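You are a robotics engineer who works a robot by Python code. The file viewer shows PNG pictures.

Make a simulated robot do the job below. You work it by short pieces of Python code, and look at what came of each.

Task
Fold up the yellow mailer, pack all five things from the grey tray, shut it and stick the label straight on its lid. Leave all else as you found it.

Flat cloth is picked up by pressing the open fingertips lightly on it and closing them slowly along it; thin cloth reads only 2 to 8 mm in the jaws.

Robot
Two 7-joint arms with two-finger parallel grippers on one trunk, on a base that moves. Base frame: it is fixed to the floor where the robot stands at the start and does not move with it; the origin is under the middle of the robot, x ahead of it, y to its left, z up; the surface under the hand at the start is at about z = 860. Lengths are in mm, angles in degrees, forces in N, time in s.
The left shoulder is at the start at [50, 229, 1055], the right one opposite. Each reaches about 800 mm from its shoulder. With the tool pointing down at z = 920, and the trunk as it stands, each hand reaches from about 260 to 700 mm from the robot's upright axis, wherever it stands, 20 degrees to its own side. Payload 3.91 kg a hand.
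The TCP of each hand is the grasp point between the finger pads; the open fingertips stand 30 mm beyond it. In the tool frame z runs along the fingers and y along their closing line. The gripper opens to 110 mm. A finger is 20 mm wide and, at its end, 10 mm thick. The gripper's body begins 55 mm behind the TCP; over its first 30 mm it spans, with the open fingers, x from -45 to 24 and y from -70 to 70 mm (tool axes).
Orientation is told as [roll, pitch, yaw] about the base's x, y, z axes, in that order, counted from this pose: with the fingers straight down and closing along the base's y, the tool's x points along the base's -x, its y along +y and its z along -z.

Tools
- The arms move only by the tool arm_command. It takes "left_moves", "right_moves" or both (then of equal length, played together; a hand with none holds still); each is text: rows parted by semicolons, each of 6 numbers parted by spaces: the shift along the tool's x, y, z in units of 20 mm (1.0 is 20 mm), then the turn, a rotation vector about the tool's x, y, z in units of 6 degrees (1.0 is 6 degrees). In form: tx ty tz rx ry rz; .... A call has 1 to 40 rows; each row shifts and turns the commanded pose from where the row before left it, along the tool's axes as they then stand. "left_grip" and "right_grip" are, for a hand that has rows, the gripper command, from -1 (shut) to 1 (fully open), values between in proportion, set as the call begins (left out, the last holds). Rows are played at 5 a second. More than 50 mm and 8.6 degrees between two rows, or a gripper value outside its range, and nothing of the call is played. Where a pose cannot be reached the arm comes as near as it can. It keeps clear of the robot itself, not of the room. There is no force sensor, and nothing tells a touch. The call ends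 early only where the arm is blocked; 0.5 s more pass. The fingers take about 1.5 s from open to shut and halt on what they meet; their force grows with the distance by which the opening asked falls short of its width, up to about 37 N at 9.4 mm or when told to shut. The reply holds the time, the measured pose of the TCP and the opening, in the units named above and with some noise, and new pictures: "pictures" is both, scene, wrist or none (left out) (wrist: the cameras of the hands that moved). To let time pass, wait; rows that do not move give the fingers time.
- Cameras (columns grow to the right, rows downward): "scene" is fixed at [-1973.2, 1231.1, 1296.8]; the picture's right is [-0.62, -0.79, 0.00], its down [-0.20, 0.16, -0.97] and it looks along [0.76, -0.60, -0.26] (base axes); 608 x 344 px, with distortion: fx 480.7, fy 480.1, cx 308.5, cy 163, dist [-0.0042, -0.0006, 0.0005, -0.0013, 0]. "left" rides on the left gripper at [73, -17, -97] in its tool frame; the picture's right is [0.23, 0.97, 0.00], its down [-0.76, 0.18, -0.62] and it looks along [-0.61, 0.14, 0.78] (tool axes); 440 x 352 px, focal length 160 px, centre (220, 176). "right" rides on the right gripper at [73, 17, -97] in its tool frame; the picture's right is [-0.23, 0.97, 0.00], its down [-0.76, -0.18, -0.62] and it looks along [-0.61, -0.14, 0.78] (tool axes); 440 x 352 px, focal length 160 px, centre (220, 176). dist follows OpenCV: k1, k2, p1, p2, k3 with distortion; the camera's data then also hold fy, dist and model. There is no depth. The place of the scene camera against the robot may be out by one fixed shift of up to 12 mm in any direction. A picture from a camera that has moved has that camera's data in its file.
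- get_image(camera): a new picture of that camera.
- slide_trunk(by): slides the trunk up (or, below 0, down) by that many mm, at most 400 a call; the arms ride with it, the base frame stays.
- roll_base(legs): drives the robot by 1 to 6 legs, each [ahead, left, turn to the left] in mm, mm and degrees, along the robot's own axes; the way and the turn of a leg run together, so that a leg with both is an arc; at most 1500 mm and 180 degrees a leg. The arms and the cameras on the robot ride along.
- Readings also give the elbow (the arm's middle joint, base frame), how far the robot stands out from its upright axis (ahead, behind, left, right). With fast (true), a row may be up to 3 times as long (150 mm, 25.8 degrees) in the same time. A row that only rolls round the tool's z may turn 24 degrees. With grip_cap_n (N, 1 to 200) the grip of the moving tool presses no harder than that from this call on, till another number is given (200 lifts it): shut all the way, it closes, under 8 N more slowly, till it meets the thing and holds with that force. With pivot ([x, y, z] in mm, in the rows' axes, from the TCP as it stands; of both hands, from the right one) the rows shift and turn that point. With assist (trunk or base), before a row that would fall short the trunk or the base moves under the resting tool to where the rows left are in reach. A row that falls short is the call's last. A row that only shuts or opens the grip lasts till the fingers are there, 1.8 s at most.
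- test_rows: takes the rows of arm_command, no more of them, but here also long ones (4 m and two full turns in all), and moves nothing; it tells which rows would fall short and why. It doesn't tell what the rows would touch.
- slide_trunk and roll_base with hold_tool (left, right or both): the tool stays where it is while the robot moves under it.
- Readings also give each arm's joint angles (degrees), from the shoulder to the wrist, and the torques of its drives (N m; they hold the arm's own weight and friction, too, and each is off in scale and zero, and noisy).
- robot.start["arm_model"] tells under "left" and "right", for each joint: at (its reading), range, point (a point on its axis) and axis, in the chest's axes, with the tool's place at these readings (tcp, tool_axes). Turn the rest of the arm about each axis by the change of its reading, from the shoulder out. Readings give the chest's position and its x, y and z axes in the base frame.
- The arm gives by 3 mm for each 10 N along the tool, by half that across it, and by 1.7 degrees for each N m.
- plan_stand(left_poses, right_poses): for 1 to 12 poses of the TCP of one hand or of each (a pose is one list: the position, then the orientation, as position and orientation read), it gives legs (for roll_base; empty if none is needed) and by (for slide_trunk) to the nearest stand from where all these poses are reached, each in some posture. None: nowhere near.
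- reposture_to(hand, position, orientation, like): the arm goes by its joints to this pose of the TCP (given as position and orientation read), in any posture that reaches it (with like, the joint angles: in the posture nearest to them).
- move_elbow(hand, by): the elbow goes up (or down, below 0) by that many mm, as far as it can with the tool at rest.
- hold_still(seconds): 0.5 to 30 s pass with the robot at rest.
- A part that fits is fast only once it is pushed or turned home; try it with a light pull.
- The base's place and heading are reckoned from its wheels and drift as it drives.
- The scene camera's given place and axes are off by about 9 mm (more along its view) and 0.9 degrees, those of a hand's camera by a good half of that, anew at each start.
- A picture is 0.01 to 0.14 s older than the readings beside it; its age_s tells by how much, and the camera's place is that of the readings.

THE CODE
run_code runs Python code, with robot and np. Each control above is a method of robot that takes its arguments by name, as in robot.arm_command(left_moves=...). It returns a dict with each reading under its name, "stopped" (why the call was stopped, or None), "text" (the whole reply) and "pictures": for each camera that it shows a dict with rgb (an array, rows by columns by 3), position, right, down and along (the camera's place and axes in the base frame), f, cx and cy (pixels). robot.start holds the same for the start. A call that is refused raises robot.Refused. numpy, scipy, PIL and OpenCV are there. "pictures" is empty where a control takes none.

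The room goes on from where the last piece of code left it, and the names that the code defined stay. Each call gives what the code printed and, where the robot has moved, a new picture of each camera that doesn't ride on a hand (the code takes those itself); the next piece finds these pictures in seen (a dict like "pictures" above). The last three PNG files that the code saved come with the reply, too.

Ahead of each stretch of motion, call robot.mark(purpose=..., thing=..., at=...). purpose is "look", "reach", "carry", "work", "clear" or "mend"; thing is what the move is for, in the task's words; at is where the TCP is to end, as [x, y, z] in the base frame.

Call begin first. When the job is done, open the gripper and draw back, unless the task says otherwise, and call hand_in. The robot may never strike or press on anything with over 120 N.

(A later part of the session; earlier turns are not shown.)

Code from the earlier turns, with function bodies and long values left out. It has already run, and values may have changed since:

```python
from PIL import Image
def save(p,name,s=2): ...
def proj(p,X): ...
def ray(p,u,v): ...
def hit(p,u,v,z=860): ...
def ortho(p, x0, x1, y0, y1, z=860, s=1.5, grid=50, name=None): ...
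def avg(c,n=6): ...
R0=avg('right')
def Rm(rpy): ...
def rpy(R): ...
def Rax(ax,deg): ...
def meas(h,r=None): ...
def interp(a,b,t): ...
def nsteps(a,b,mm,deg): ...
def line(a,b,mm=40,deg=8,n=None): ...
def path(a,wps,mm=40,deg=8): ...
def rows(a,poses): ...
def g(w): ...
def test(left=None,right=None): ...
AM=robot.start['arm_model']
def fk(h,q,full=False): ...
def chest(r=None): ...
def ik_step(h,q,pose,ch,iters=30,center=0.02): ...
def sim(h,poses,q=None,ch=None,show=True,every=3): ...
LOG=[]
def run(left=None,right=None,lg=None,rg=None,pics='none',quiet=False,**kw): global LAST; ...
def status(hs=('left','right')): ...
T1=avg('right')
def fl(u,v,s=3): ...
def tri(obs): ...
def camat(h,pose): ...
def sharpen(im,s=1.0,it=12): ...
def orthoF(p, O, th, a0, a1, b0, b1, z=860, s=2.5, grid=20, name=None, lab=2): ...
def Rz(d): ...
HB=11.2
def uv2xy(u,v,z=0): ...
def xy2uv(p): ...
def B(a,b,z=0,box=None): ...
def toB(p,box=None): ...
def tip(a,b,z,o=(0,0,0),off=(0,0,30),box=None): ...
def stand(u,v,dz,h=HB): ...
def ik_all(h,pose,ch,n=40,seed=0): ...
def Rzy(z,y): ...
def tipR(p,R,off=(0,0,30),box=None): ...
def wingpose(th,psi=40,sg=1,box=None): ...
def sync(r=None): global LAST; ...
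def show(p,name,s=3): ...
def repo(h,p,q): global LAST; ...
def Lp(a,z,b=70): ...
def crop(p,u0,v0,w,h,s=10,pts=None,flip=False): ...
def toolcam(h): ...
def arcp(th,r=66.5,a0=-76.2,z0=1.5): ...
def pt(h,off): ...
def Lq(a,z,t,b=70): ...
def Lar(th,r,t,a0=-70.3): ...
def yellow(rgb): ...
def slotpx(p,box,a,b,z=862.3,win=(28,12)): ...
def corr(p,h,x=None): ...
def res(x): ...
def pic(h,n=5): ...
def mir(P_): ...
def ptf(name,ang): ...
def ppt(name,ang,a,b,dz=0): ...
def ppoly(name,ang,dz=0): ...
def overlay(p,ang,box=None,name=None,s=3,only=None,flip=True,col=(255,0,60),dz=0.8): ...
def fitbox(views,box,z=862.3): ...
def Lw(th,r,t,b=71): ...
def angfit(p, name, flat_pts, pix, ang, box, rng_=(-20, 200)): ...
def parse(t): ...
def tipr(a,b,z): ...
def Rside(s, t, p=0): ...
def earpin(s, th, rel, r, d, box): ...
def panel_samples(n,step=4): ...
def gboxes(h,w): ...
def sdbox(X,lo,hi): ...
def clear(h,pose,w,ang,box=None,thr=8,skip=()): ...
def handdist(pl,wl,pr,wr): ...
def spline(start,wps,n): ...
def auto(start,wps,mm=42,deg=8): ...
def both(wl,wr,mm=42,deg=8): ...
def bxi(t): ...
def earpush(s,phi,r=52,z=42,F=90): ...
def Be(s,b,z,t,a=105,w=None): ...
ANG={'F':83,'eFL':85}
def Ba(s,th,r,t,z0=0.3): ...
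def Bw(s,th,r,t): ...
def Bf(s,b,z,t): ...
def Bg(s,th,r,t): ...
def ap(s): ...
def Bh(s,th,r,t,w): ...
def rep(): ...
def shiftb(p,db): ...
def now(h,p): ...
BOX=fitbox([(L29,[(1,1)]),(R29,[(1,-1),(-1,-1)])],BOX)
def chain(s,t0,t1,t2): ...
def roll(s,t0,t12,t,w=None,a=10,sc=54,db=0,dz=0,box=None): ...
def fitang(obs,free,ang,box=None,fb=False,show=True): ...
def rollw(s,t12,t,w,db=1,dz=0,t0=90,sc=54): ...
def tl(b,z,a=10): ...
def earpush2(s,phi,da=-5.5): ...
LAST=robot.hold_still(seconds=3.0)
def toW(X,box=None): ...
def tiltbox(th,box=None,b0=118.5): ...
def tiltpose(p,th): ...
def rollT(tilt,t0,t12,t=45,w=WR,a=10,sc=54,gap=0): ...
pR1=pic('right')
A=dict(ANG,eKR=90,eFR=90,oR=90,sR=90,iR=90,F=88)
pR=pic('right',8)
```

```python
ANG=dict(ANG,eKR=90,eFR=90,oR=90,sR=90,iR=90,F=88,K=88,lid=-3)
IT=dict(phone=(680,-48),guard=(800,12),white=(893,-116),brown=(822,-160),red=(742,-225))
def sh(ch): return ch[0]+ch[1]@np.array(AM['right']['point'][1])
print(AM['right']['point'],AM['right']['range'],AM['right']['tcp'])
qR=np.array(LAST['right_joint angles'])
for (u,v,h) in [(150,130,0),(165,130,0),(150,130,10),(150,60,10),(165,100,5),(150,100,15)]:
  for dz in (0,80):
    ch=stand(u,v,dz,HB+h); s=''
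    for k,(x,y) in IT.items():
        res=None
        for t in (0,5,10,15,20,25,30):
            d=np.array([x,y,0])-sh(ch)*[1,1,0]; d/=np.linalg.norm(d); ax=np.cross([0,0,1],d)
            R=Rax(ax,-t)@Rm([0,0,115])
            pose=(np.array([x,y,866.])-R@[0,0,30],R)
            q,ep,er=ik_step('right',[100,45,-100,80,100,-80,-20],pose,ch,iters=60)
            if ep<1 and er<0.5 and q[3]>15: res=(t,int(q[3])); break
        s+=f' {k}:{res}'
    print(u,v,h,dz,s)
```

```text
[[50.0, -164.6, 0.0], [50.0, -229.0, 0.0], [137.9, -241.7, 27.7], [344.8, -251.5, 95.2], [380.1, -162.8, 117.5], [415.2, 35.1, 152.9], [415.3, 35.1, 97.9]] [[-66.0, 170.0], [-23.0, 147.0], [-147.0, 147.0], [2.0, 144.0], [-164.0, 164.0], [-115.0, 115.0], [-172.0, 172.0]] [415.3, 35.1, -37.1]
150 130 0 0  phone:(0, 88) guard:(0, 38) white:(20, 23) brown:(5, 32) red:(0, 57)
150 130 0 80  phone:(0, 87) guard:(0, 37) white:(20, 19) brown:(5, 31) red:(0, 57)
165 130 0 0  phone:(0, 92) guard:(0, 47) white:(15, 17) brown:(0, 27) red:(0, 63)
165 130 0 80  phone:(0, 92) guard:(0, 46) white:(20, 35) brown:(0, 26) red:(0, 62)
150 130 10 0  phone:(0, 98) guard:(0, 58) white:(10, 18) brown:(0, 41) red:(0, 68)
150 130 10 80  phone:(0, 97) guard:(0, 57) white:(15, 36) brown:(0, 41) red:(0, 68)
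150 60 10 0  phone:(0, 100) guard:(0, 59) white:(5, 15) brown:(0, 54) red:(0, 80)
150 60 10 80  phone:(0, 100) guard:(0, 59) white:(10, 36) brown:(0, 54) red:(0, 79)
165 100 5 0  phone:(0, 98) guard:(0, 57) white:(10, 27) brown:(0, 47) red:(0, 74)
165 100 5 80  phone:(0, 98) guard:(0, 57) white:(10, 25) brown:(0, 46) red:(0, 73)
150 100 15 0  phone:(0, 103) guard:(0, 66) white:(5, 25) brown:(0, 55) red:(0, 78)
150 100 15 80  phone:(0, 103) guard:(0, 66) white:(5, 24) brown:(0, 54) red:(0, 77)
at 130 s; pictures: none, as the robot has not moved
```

```python
Lm=meas('left'); BOXREL=(Lm[1].T@(BOX['O']-Lm[0]),Lm[1].T@Rz(BOX['th']))   # box in the left tool frame
sc0=robot.get_image(camera='scene')['pictures']['scene']
robot.mark(purpose='carry',thing='yellow mailer (lift it to take it beside the grey tray)',at=(Lm[0]+[0,0,80]).tolist())
r=robot.slide_trunk(by=80); print(r['text']); LAST=r
def boxnow():
    m=meas('left'); R=m[1]@BOXREL[1]; return dict(O=m[0]+m[1]@BOXREL[0],R=R,th=np.degrees(np.arctan2(R[1,0],R[0,0])))
pR=pic('right'); pL=pic('left'); overlay(pR,ANG,boxnow(),'r.png'); overlay(pL,ANG,boxnow(),'l.png')
sc1=robot.get_image(camera='scene')['pictures']['scene']
Image.fromarray(np.hstack([sc0['rgb'][30:260,40:300],sc1['rgb'][30:260,40:300]])).resize((1560,690),Image.LANCZOS).save('s.png')
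```

```text
clock: 131.8
left_position: [372.3, 526.8, 987.4]
left_orientation: [0.0, 0.0, 11.3]
left_width: 8.7
left_joint angles: [126.9, 14.8, -128.0, 100.0, 125.0, -62.2, 64.8]
left_joint torques: [14.51, 0.76, 5.68, -4.46, 0.2, -0.08, 0.0]
left_elbow: [198.3, 735.0, 1305.8]
right_position: [419.8, 302.7, 994.1]
right_orientation: [-0.2, 0.3, 11.4]
right_width: 22.6
right_joint angles: [123.2, 37.8, -123.3, 106.3, 112.6, -73.2, 56.4]
right_joint torques: [12.31, -1.25, 6.09, -2.73, 0.11, -0.11, -0.09]
right_elbow: [293.1, 42.9, 1263.3]
trunk travel left (down, up): [-354.0, 149.0]
robot x, y, heading: [-40.2, 393.2, 10.4]
stands out: [488.0, 295.0, 358.0, 477.0]
chest position: [-42.6, 392.0, 1134.3]
chest axes: [[0.9835, 0.1811, -0.0002], [-0.1811, 0.9835, 0.0], [0.0002, 0.0, 1.0]]
at 132 s; pictures: scene, r.png, l.png, s.png
```

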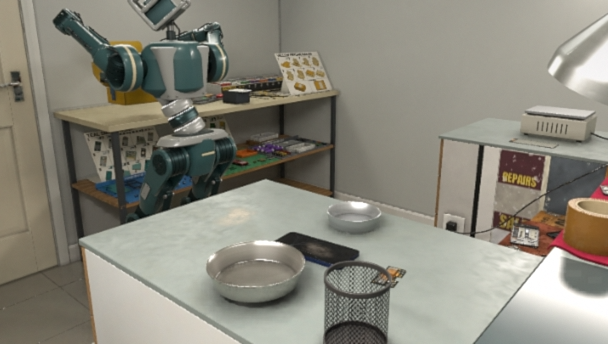

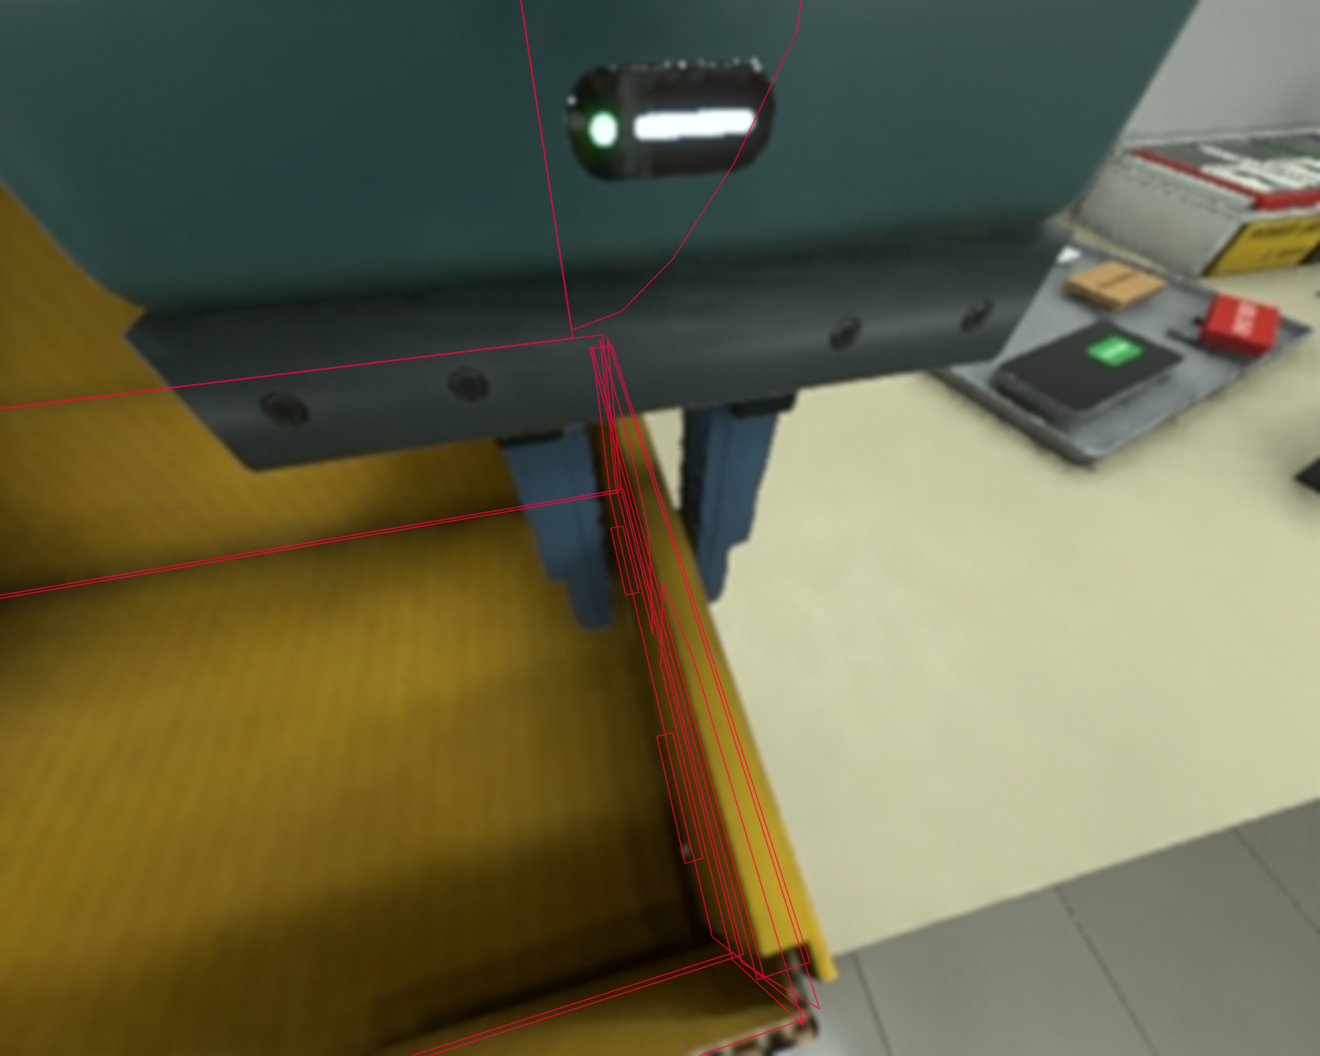

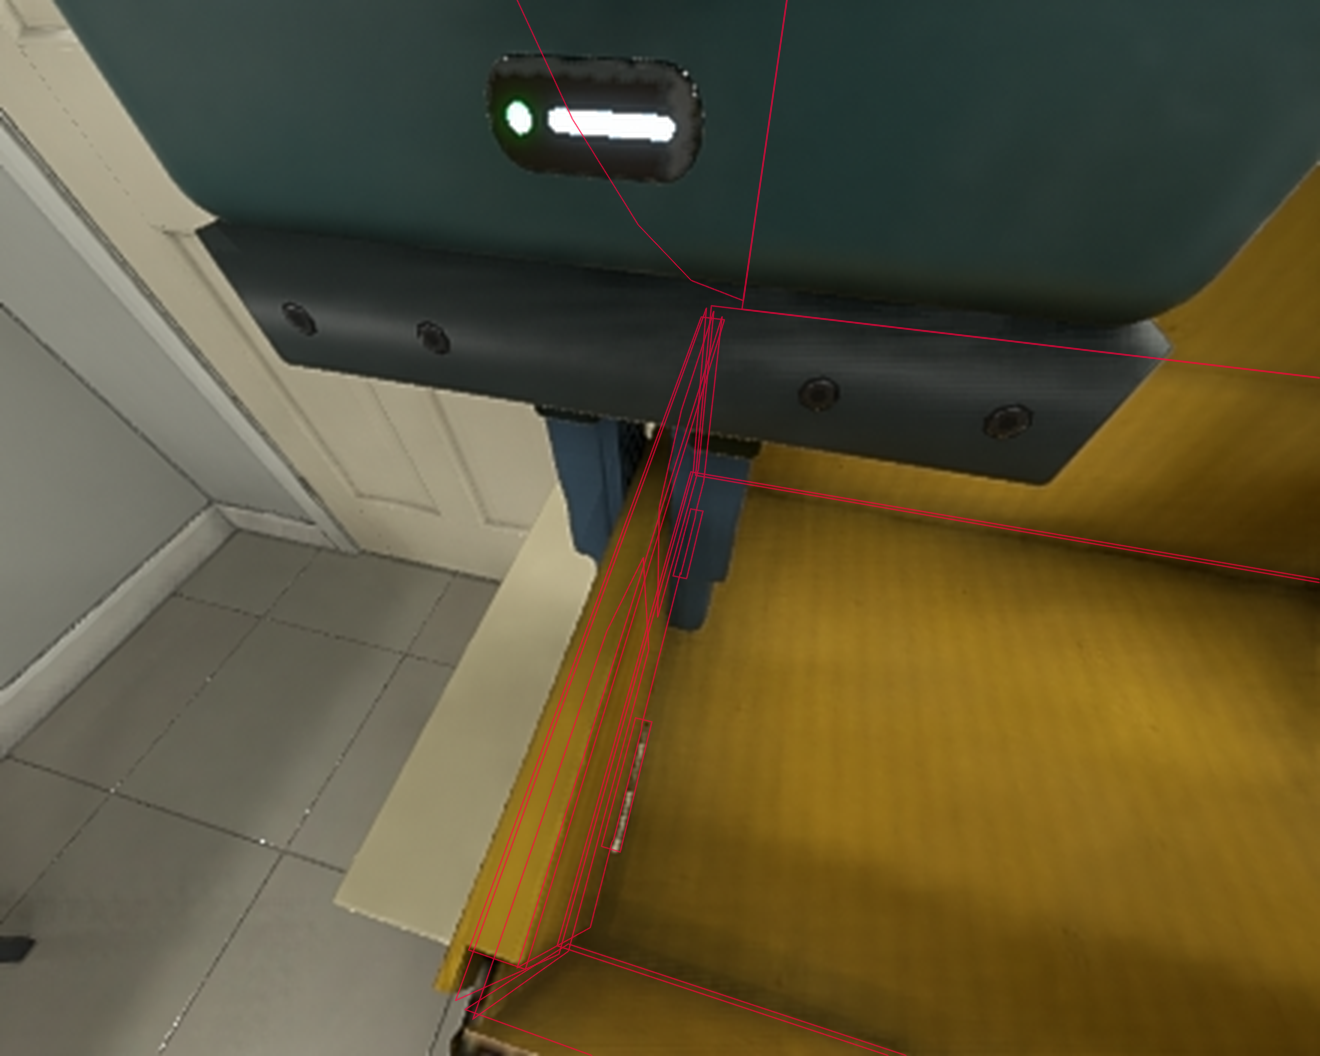

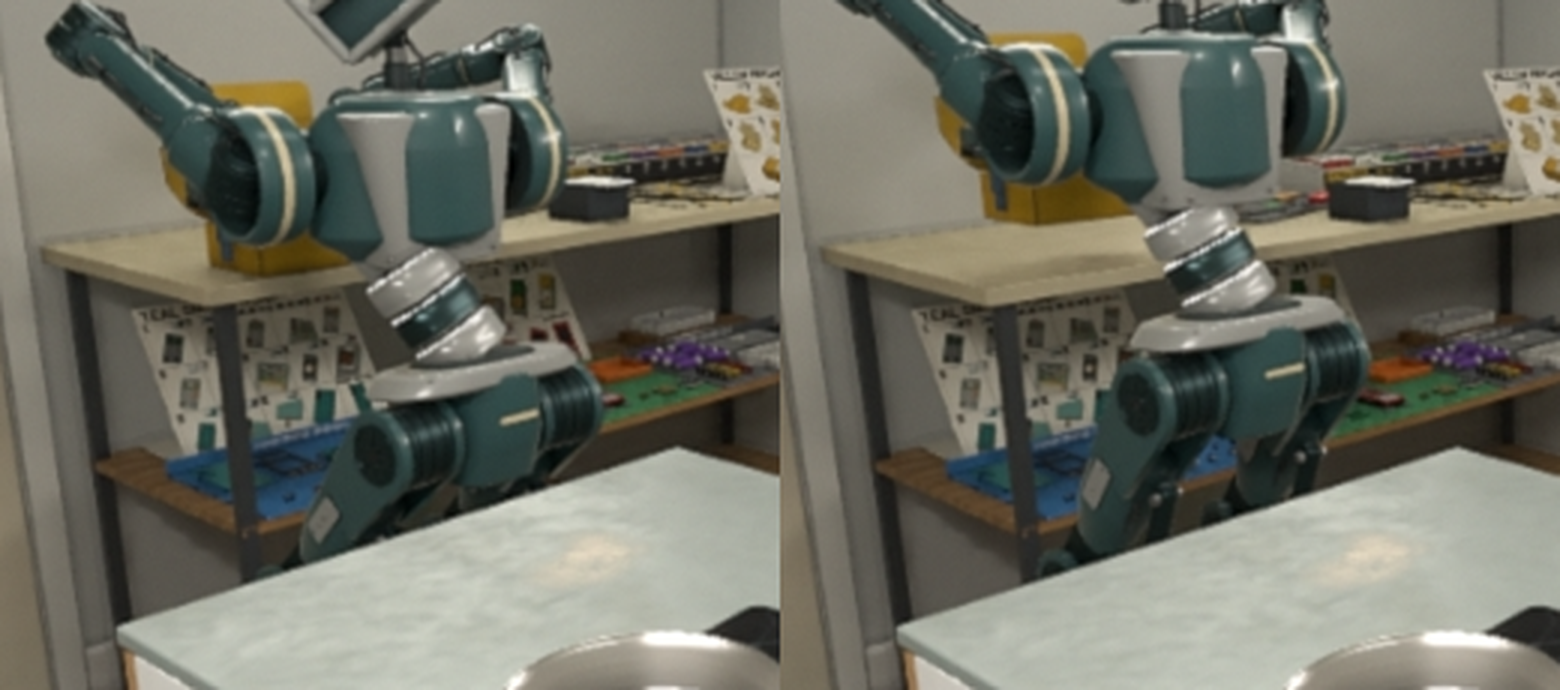

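```python
pR_a=pR
x,y,h=LAST['robot x, y, heading']; tgt=uv2xy(140,85,0)[:2]; ht=HB+10; th=np.radians(ht-h)
d=Rz(-h)[:2,:2]@(tgt-[x,y]); V=np.array([[np.sin(th),-(1-np.cos(th))],[1-np.cos(th),np.sin(th)]])/th
leg=[*np.linalg.solve(V,d).round(0),round(ht-h,1)]; print(leg,tgt)
Lm=meas('left'); at=np.r_[tgt,0]+Rz(ht-h)@(Lm[0]-[x,y,0])
robot.mark(purpose='carry',thing='yellow mailer (beside the grey tray)',at=at.tolist())
r=robot.roll_base(legs=[[float(i) for i in leg]]); print(r['text']); sync(r)
x,y,h=LAST['robot x, y, heading']; print(xy2uv(np.array([x,y,0])),h-HB, xy2uv(boxnow()['O']),boxnow()['th'])
pR_b=pic('right'); pL=pic('left'); overlay(pR_b,ANG,boxnow(),'r.png'); overlay(pL,ANG,boxnow(),'l.png')
```

```text
[np.float64(78.0), np.float64(-316.0), 10.8] [120.8238019  110.57399738]
clock: 137.8
left_position: [434.9, 423.4, 988.8]
left_orientation: [0.1, 0.0, 17.0]
left_width: 8.7
left_joint angles: [126.9, 14.7, -127.9, 99.8, 125.0, -62.3, 64.8]
left_joint torques: [14.03, 0.15, 5.62, -4.01, 0.16, 0.0, 0.03]
left_elbow: [238.2, 611.3, 1305.4]
right_position: [503.3, 205.3, 995.0]
right_orientation: [-0.1, 0.3, 17.4]
right_width: 22.6
right_joint angles: [123.2, 37.8, -123.2, 106.3, 112.6, -73.2, 56.4]
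right_joint torques: [11.94, -1.52, 5.82, -2.61, 0.01, 0.01, -0.04]
right_elbow: [405.4, -65.0, 1264.8]
trunk travel left (down, up): [-354.0, 149.0]
robot x, y, heading: [32.4, 247.0, 16.4]
stands out: [488.0, 295.0, 358.0, 477.0]
chest position: [32.8, 247.9, 1134.2]
chest axes: [[0.96, 0.2801, -0.0001], [-0.2801, 0.96, 0.0], [0.0001, 0.0, 1.0]]
stopped in leg 1: the robot was blocked (the scanner: something stands in the base's way); the commanded pose is now the measured one
[ 79.75883178 236.00273039   0.        ] 5.199999999999999 [511.06234444 214.28470852 940.90755573] 16.957122810932248
at 138 s; pictures: scene, r.png, l.png
```

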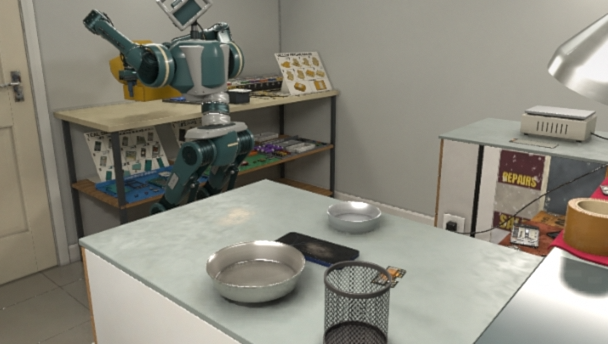

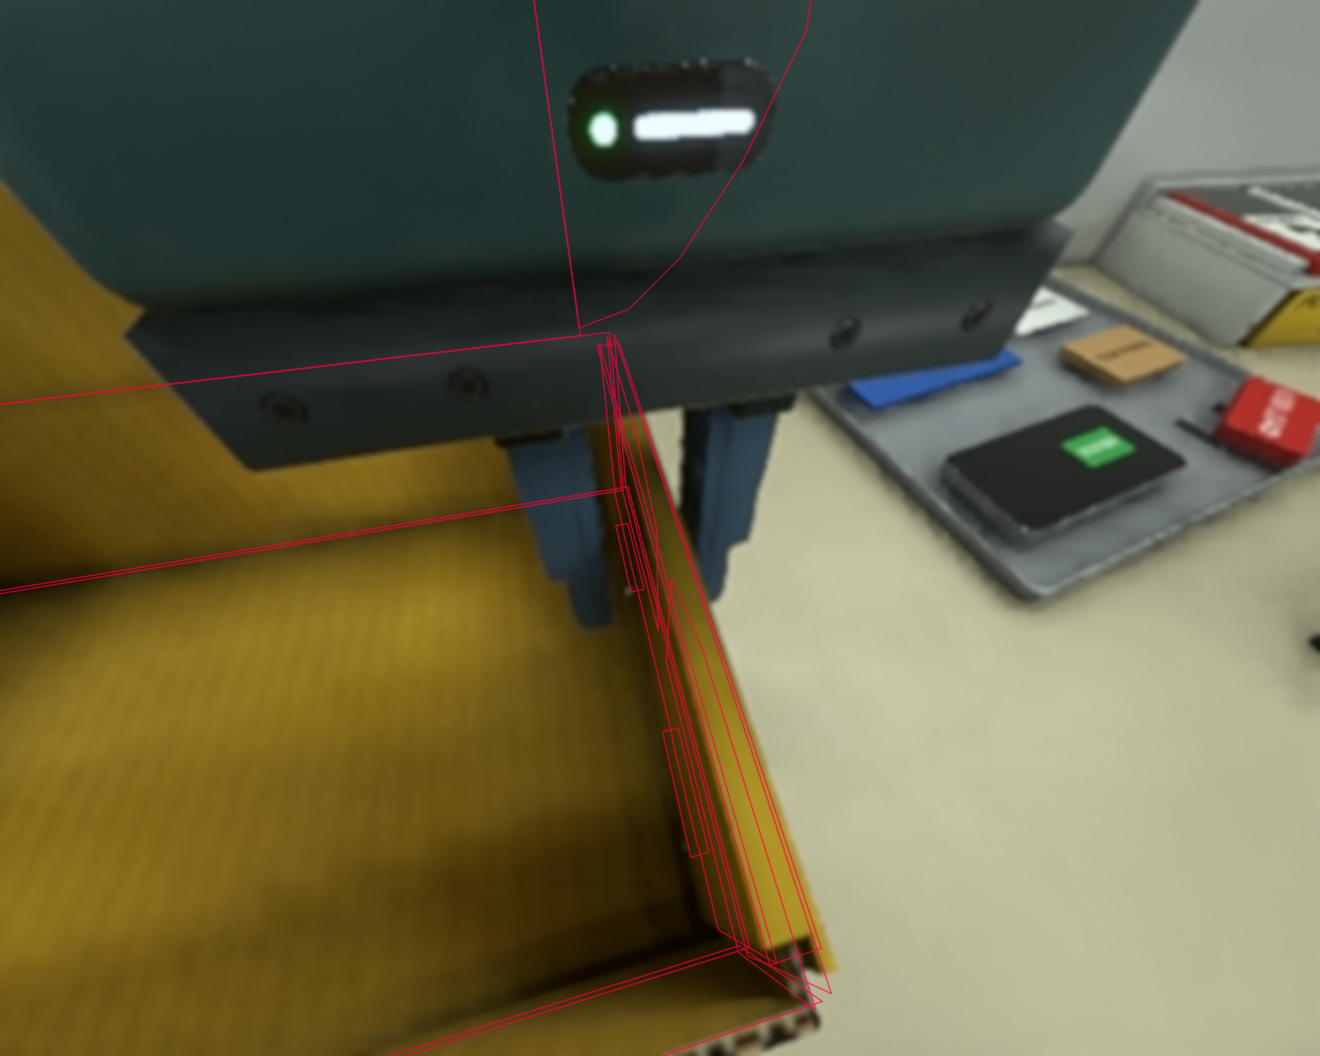

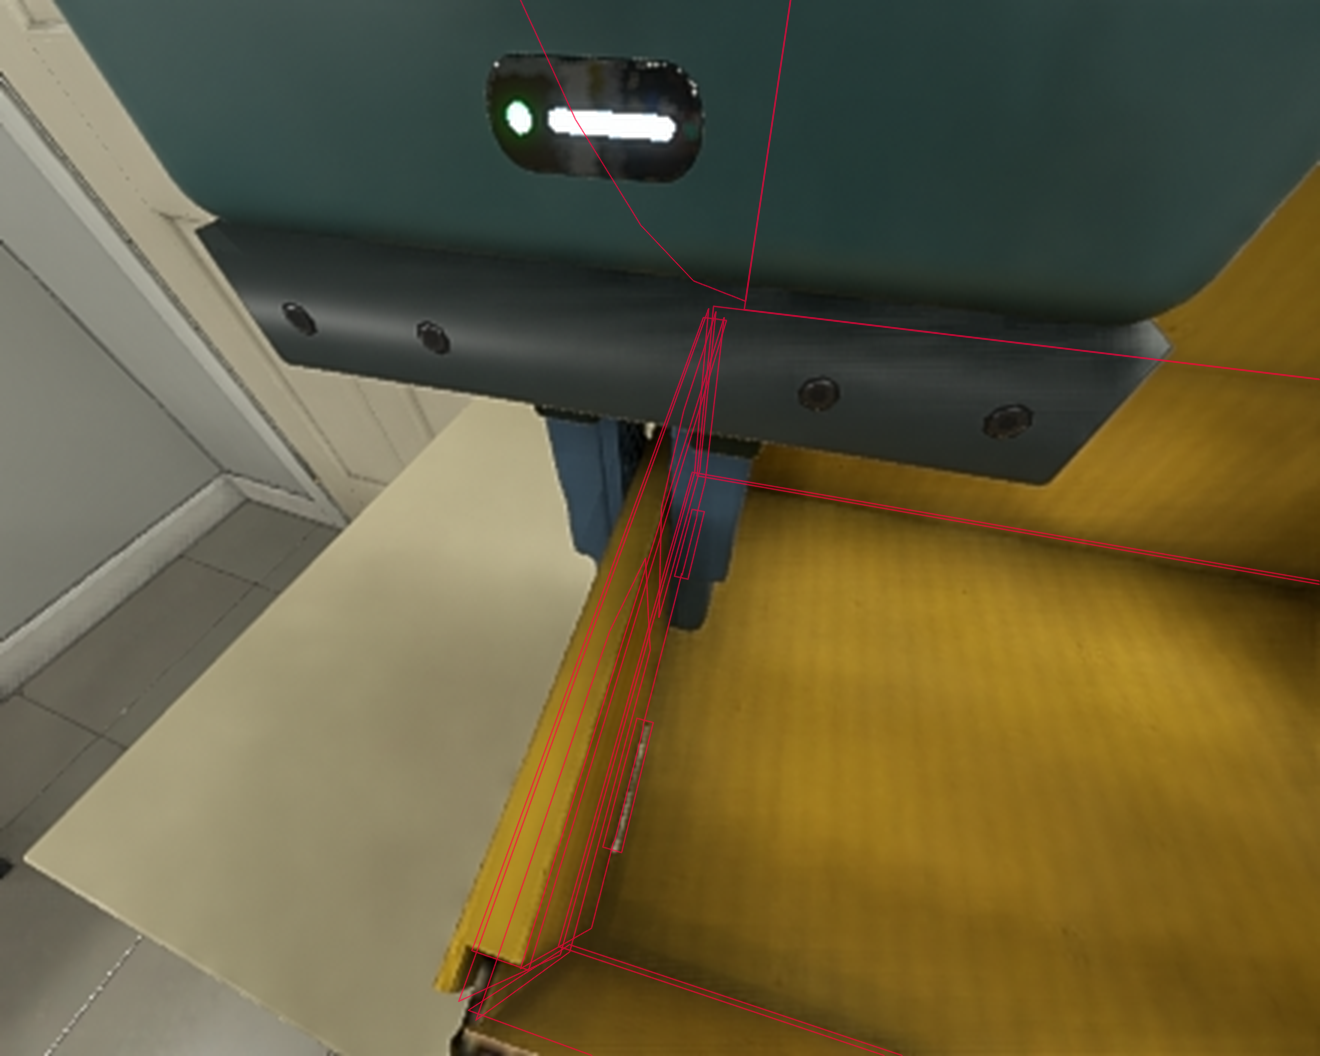

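```python
import re
print(robot.start['text'][:1500] if 'text' in robot.start else robot.start.keys())
S=np.array([eval(re.search(r'stands out: (\[.*?\])',t).group(1)) for t in LOG if 'stands out' in t]); print(S.min(0),S.max(0))
show(corr(T1,'right'),'a.png'); show(corr(R0,'right'),'b.png')
sc=robot.get_image(camera='scene')['pictures']['scene']
Image.fromarray(sc['rgb'][60:240,40:360]).resize((1600,900),Image.LANCZOS).save('s.png')
```

```text
clock: 0.0
left_position: [302.6, 407.3, 1097.2]
left_orientation: [0.0, 0.0, 0.0]
left_width: 109.6
left_joint angles: [13.2, 113.3, 15.7, 109.1, 122.8, -108.0, 25.0]
left_joint torques: [4.62, 7.54, 5.52, -3.35, 0.12, -0.09, 0.01]
left_elbow: [43.6, 513.0, 1183.9]
right_position: [414.6, 35.0, 1018.1]
right_orientation: [0.1, 0.0, 0.0]
right_width: 109.8
right_joint angles: [107.5, 7.8, -83.5, 85.3, -73.3, 100.0, -100.0]
right_joint torques: [13.16, 1.29, 6.15, -1.91, 0.01, -0.02, -0.06]
right_elbow: [345.5, -252.5, 1147.8]
trunk travel left (down, up): [-275.0, 228.0]
robot x, y, heading: [0.5, -1.2, -0.1]
stands out: [460.0, 295.0, 582.0, 309.0]
chest position: [-0.2, -0.3, 1054.3]
chest axes: [[1.0, 0.0, 0.0], [0.0, 1.0, 0.0], [0.0, 0.0, 1.0]]
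[404. 295. 295. 381.] [646. 295. 582. 702.]
at 138 s; pictures: a.png, b.png, s.png
```

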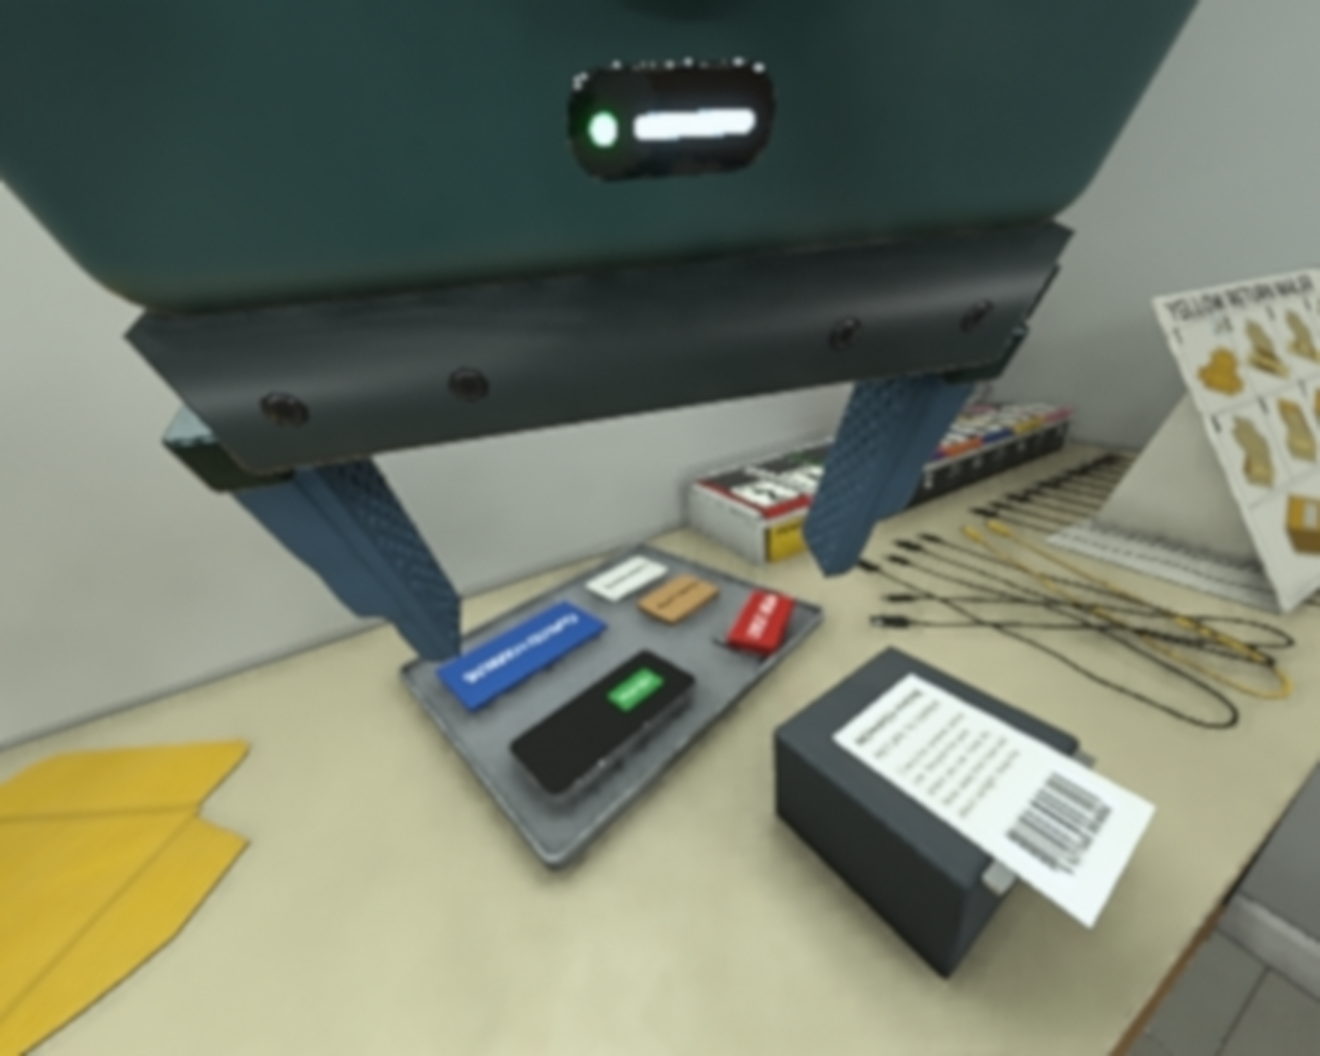

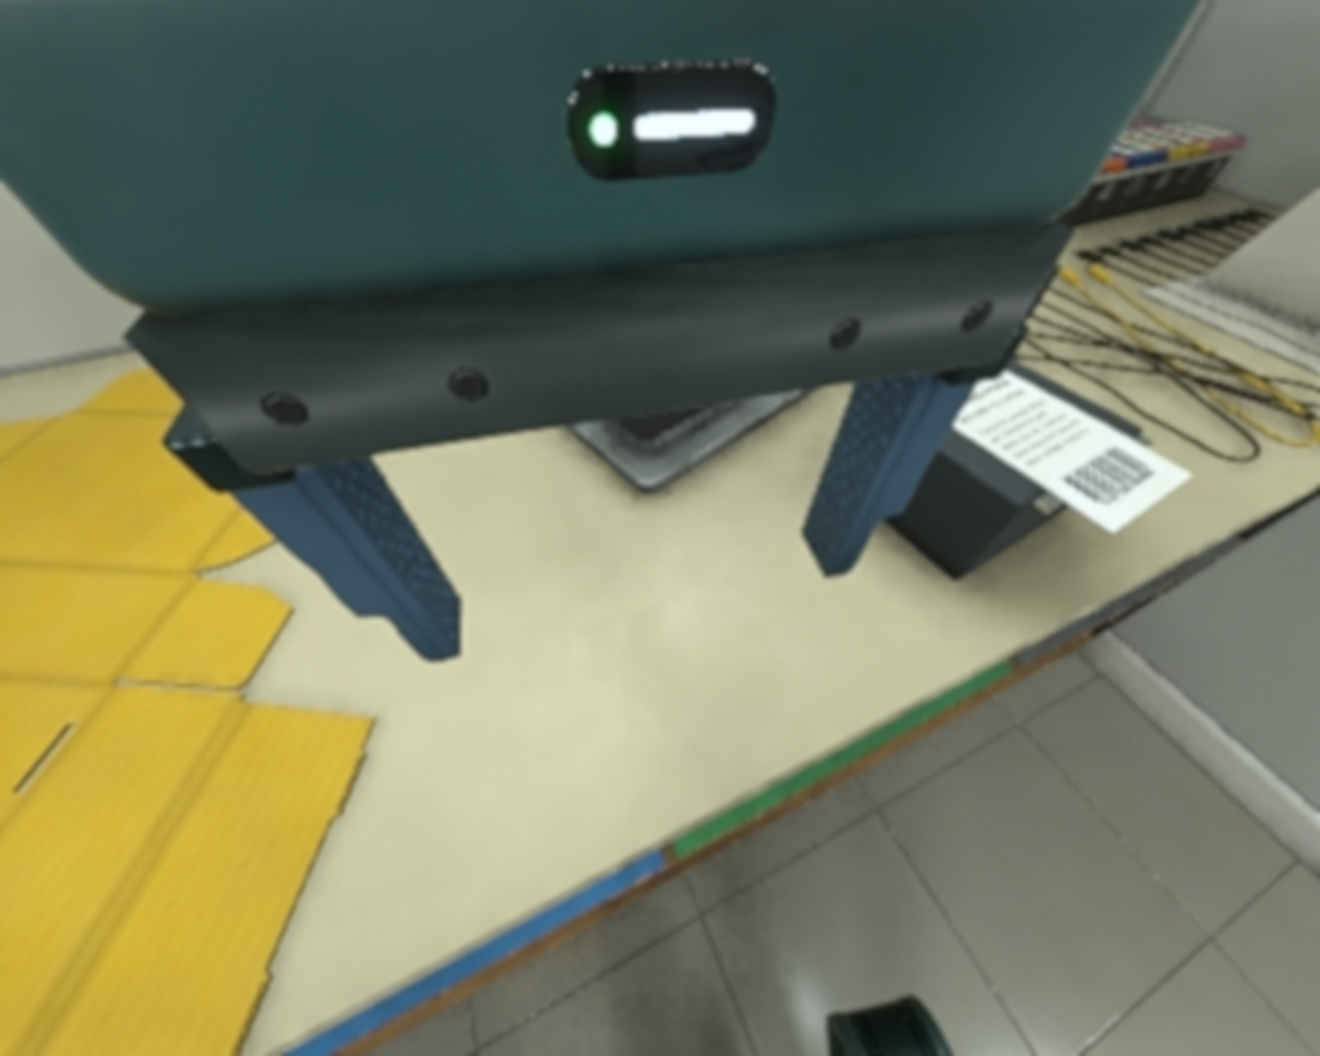

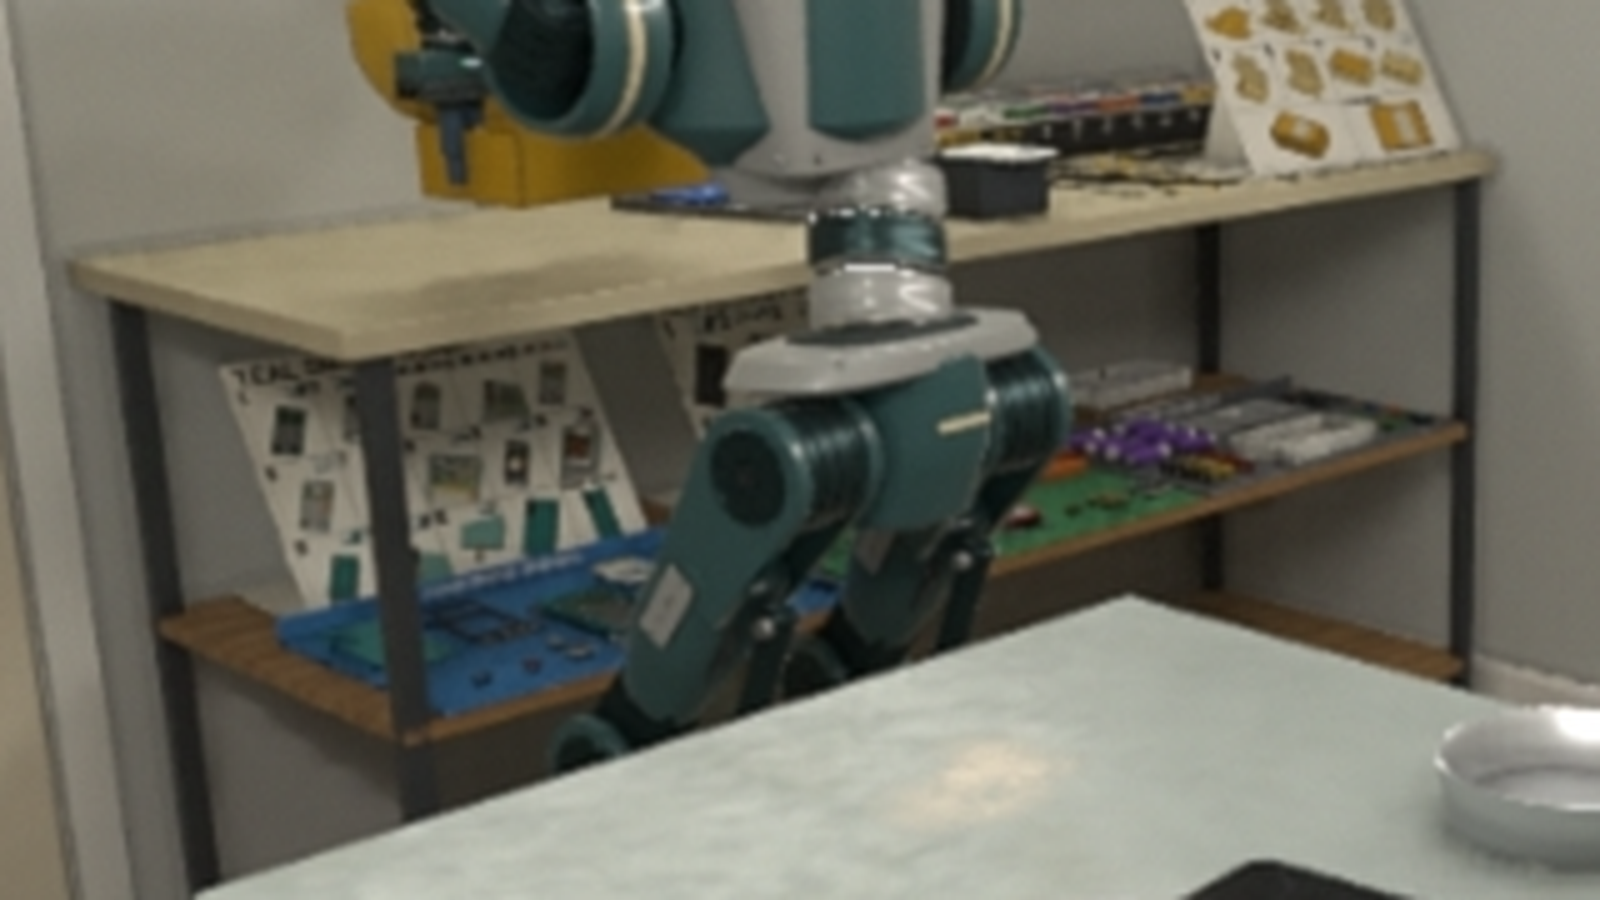

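```python
def reach(h,pose,ch,seeds):
    best=None
    for s_ in seeds:
        q,ep,er=ik_step(h,s_,pose,ch,iters=70)
        if ep<1 and er<0.5: return np.round(q).astype(int).tolist()
    return None
SD=[[100,45,-100,80,100,-80,-20],[111,74,-118,81,142,-83,-1]]
for (u,v,h) in [(65,0,20),(65,-20,25),(65,-50,30),(65,40,20)]:
    ch=stand(u,v,80,HB+h); s=''
    for k,(x,y) in IT.items():
        res=None
        for t in (0,5,10,15,20,25,30,35):
            d=np.array([x,y,0])-sh(ch)*[1,1,0]; d/=np.linalg.norm(d); ax=np.cross([0,0,1],d)
            R=Rax(ax,-t)@Rm([0,0,115]); pose=(np.array([x,y,868.])-R@[0,0,30],R)
            q,ep,er=ik_step('right',SD[0],pose,ch,iters=60)
            if ep<1 and er<0.5 and q[3]>15: res=(t,int(q[3])); break
        s+=f' {k}:{res}'
    O=uv2xy(u,v,860)+Rz(HB+h)@[450,-60,0]; bx=dict(O=O,th=HB+h)
    print(u,v,h,s,'box uv',xy2uv(O).round(0))
    for dl in (30,45,60,90):
        R0_=Rz(dl-90)@Rside(-1,90); Rp=Rz(17.6)@Rz(dl-90)@Rside(-1,84)
        pk=(np.array([460,-255,927.])-Rp@[0,0,30],Rp)
        pl_=tipR((-45,-40,88),R0_,box=bx)
        print('   label',dl,reach('right',pk,ch,SD),reach('right',pl_,ch,SD))
    print('   wingR',reach('right',tipR((70,-150,145),Rax([1,0,0],60)@Rm([0,0,90]),box=bx),ch,SD),reach('right',tipR((66,-60,145),Rax([1,0,0],60)@Rm([0,0,90]),box=bx),ch,SD))
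    print('   wingL',reach('left',tipR((110,150,145),Rax([1,0,0],-60)@Rm([0,0,-90]),box=bx),ch,SD),reach('left',tipR((66,60,145),Rax([1,0,0],-60)@Rm([0,0,-90]),box=bx),ch,SD))
    print('   tuck',reach('right',tipR((120,0,265),Rm([0,0,90]),box=bx),ch,SD),reach('right',tipR((120,0,265),Rax([1,0,0],30)@Rm([0,0,90]),box=bx),ch,SD),reach('right',tipR((-45,0,95),Rax([0,1,0],-30)@Rm([0,0,90]),box=bx),ch,SD))
```

```text
65 0 20  phone:(0, 87) guard:(0, 28) white:(20, 32) brown:(0, 30) red:(0, 69) box uv [508.  98. 860.]
   label 30 None [43, 63, -92, 139, 124, 52, 14]
   label 45 None [11, 66, -50, 134, 112, 17, 25]
   label 60 [110, 145, -123, 104, 155, -79, -16] [-8, 42, -11, 126, 109, -31, 24]
   label 90 [126, 129, -130, 88, 148, -106, -13] [11, 29, -8, 103, 118, -77, 19]
   wingR [58, 50, -40, 78, 121, -86, -68] [58, 44, -44, 86, 116, -77, -58]
   wingL [64, 34, -47, 73, 113, -78, -61] [64, 32, -55, 88, 109, -65, -48]
   tuck [119, 2, -110, 41, 123, -101, -53] [105, 22, -80, 58, 117, -90, -48] [107, 27, -103, 129, 69, -83, 15]
65 -20 25  phone:(0, 91) guard:(0, 41) white:(15, 32) brown:(0, 44) red:(0, 76) box uv [498. 116. 860.]
   label 30 None [43, 63, -92, 139, 124, 52, 14]
   label 45 None [11, 66, -50, 134, 112, 17, 25]
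   label 60 None [-8, 42, -11, 126, 109, -31, 24]
   label 90 [119, 136, -125, 92, 149, -104, -15] [11, 29, -8, 103, 118, -77, 19]
   wingR [58, 50, -40, 78, 121, -86, -68] [58, 44, -44, 86, 116, -77, -58]
   wingL [64, 34, -47, 73, 113, -78, -61] [64, 32, -55, 88, 109, -65, -48]
   tuck [119, 2, -110, 41, 123, -101, -53] [105, 22, -80, 58, 117, -90, -48] [107, 27, -103, 129, 69, -83, 15]
65 -50 30  phone:(0, 95) guard:(0, 48) white:(10, 31) brown:(0, 53) red:(0, 82) box uv [485. 123. 860.]
   label 30 None [43, 63, -92, 139, 124, 52, 14]
   label 45 None [11, 66, -50, 134, 112, 17, 25]
   label 60 None [-8, 42, -11, 126, 109, -31, 24]
   label 90 [111, 141, -123, 98, 152, -100, -18] [11, 29, -8, 103, 118, -77, 19]
   wingR [58, 50, -40, 78, 121, -86, -68] [58, 44, -44, 86, 116, -77, -58]
   wingL [64, 34, -47, 73, 113, -78, -61] [64, 32, -55, 88, 109, -65, -48]
   tuck [119, 2, -110, 41, 123, -101, -53] [105, 22, -80, 58, 117, -90, -48] [107, 27, -103, 129, 69, -83, 15]
65 40 20  phone:(0, 86) guard:(0, 30) white:(20, 26) brown:(0, 19) red:(0, 64) box uv [508. 138. 860.]
   label 30 None [43, 63, -92, 139, 124, 52, 14]
   label 45 None [11, 66, -50, 134, 112, 17, 25]
   label 60 [114, 145, -120, 95, 153, -87, -13] [-8, 42, -11, 126, 109, -31, 24]
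   label 90 [122, 124, -131, 78, 152, -111, -20] [11, 29, -8, 103, 118, -77, 19]
   wingR [58, 50, -40, 78, 121, -86, -68] [58, 44, -44, 86, 116, -77, -58]
   wingL [64, 34, -47, 73, 113, -78, -61] [64, 32, -55, 88, 109, -65, -48]
   tuck [119, 2, -110, 41, 123, -101, -53] [105, 22, -80, 58, 117, -90, -48] [107, 27, -103, 129, 69, -83, 15]
at 138 s; pictures: none, as the robot has not moved
```

```python
def legto(u,v,hh):
    x,y,h=LAST['robot x, y, heading']; tgt=uv2xy(u,v,0)[:2]; ht=HB+hh; th=np.radians(ht-h)+1e-9
    d=Rz(-h)[:2,:2]@(tgt-[x,y]); V=np.array([[np.sin(th),-(1-np.cos(th))],[1-np.cos(th),np.sin(th)]])/th
    return [float(i) for i in (*np.linalg.solve(V,d).round(0),round(ht-h,1))],(lambda P: np.r_[tgt,0]+Rz(ht-h)@(np.asarray(P)-[x,y,0]))
leg,mv=legto(63,-20,25); print(leg)
robot.mark(purpose='carry',thing='yellow mailer (beside the grey tray)',at=mv(meas('left')[0]).tolist())
r=robot.roll_base(legs=[leg]); print(r['text']); sync(r)
x,y,h=LAST['robot x, y, heading']; print(xy2uv(np.array([x,y,0])),h-HB, xy2uv(boxnow()['O']),boxnow()['th'])
pR_c=pic('right'); pL=pic('left'); overlay(pR_c,ANG,boxnow(),'r.png'); overlay(pL,ANG,boxnow(),'l.png')
```

```text
[-83.0, -244.0, 19.8]
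clock: 140.7
left_position: [387.4, 285.8, 987.1]
left_orientation: [0.0, -0.1, 37.2]
left_width: 8.7
left_joint angles: [126.9, 14.7, -127.9, 99.8, 125.0, -62.3, 64.8]
left_joint torques: [13.72, 0.46, 5.76, -4.21, 0.23, 0.05, -0.03]
left_elbow: [139.2, 399.0, 1308.0]
right_position: [526.6, 105.4, 994.4]
right_orientation: [-0.1, 0.2, 37.1]
right_width: 22.6
right_joint angles: [123.2, 37.8, -123.2, 106.3, 112.6, -73.2, 56.4]
right_joint torques: [11.94, -1.79, 5.79, -2.6, 0.02, -0.06, -0.03]
right_elbow: [525.9, -183.4, 1263.2]
trunk travel left (down, up): [-354.0, 149.0]
robot x, y, heading: [71.2, -13.2, 36.1]
stands out: [488.0, 295.0, 358.0, 477.0]
chest position: [69.8, -16.0, 1135.0]
chest axes: [[0.8069, 0.5907, -0.0003], [-0.5907, 0.8069, -0.0005], [0.0, 0.0005, 1.0]]
[ 67.28011362 -26.77809386   0.        ] 24.900000000000002 [477.97060674  96.42513882 939.39378664] 37.15694801486222
at 141 s; pictures: scene, r.png, l.png
```

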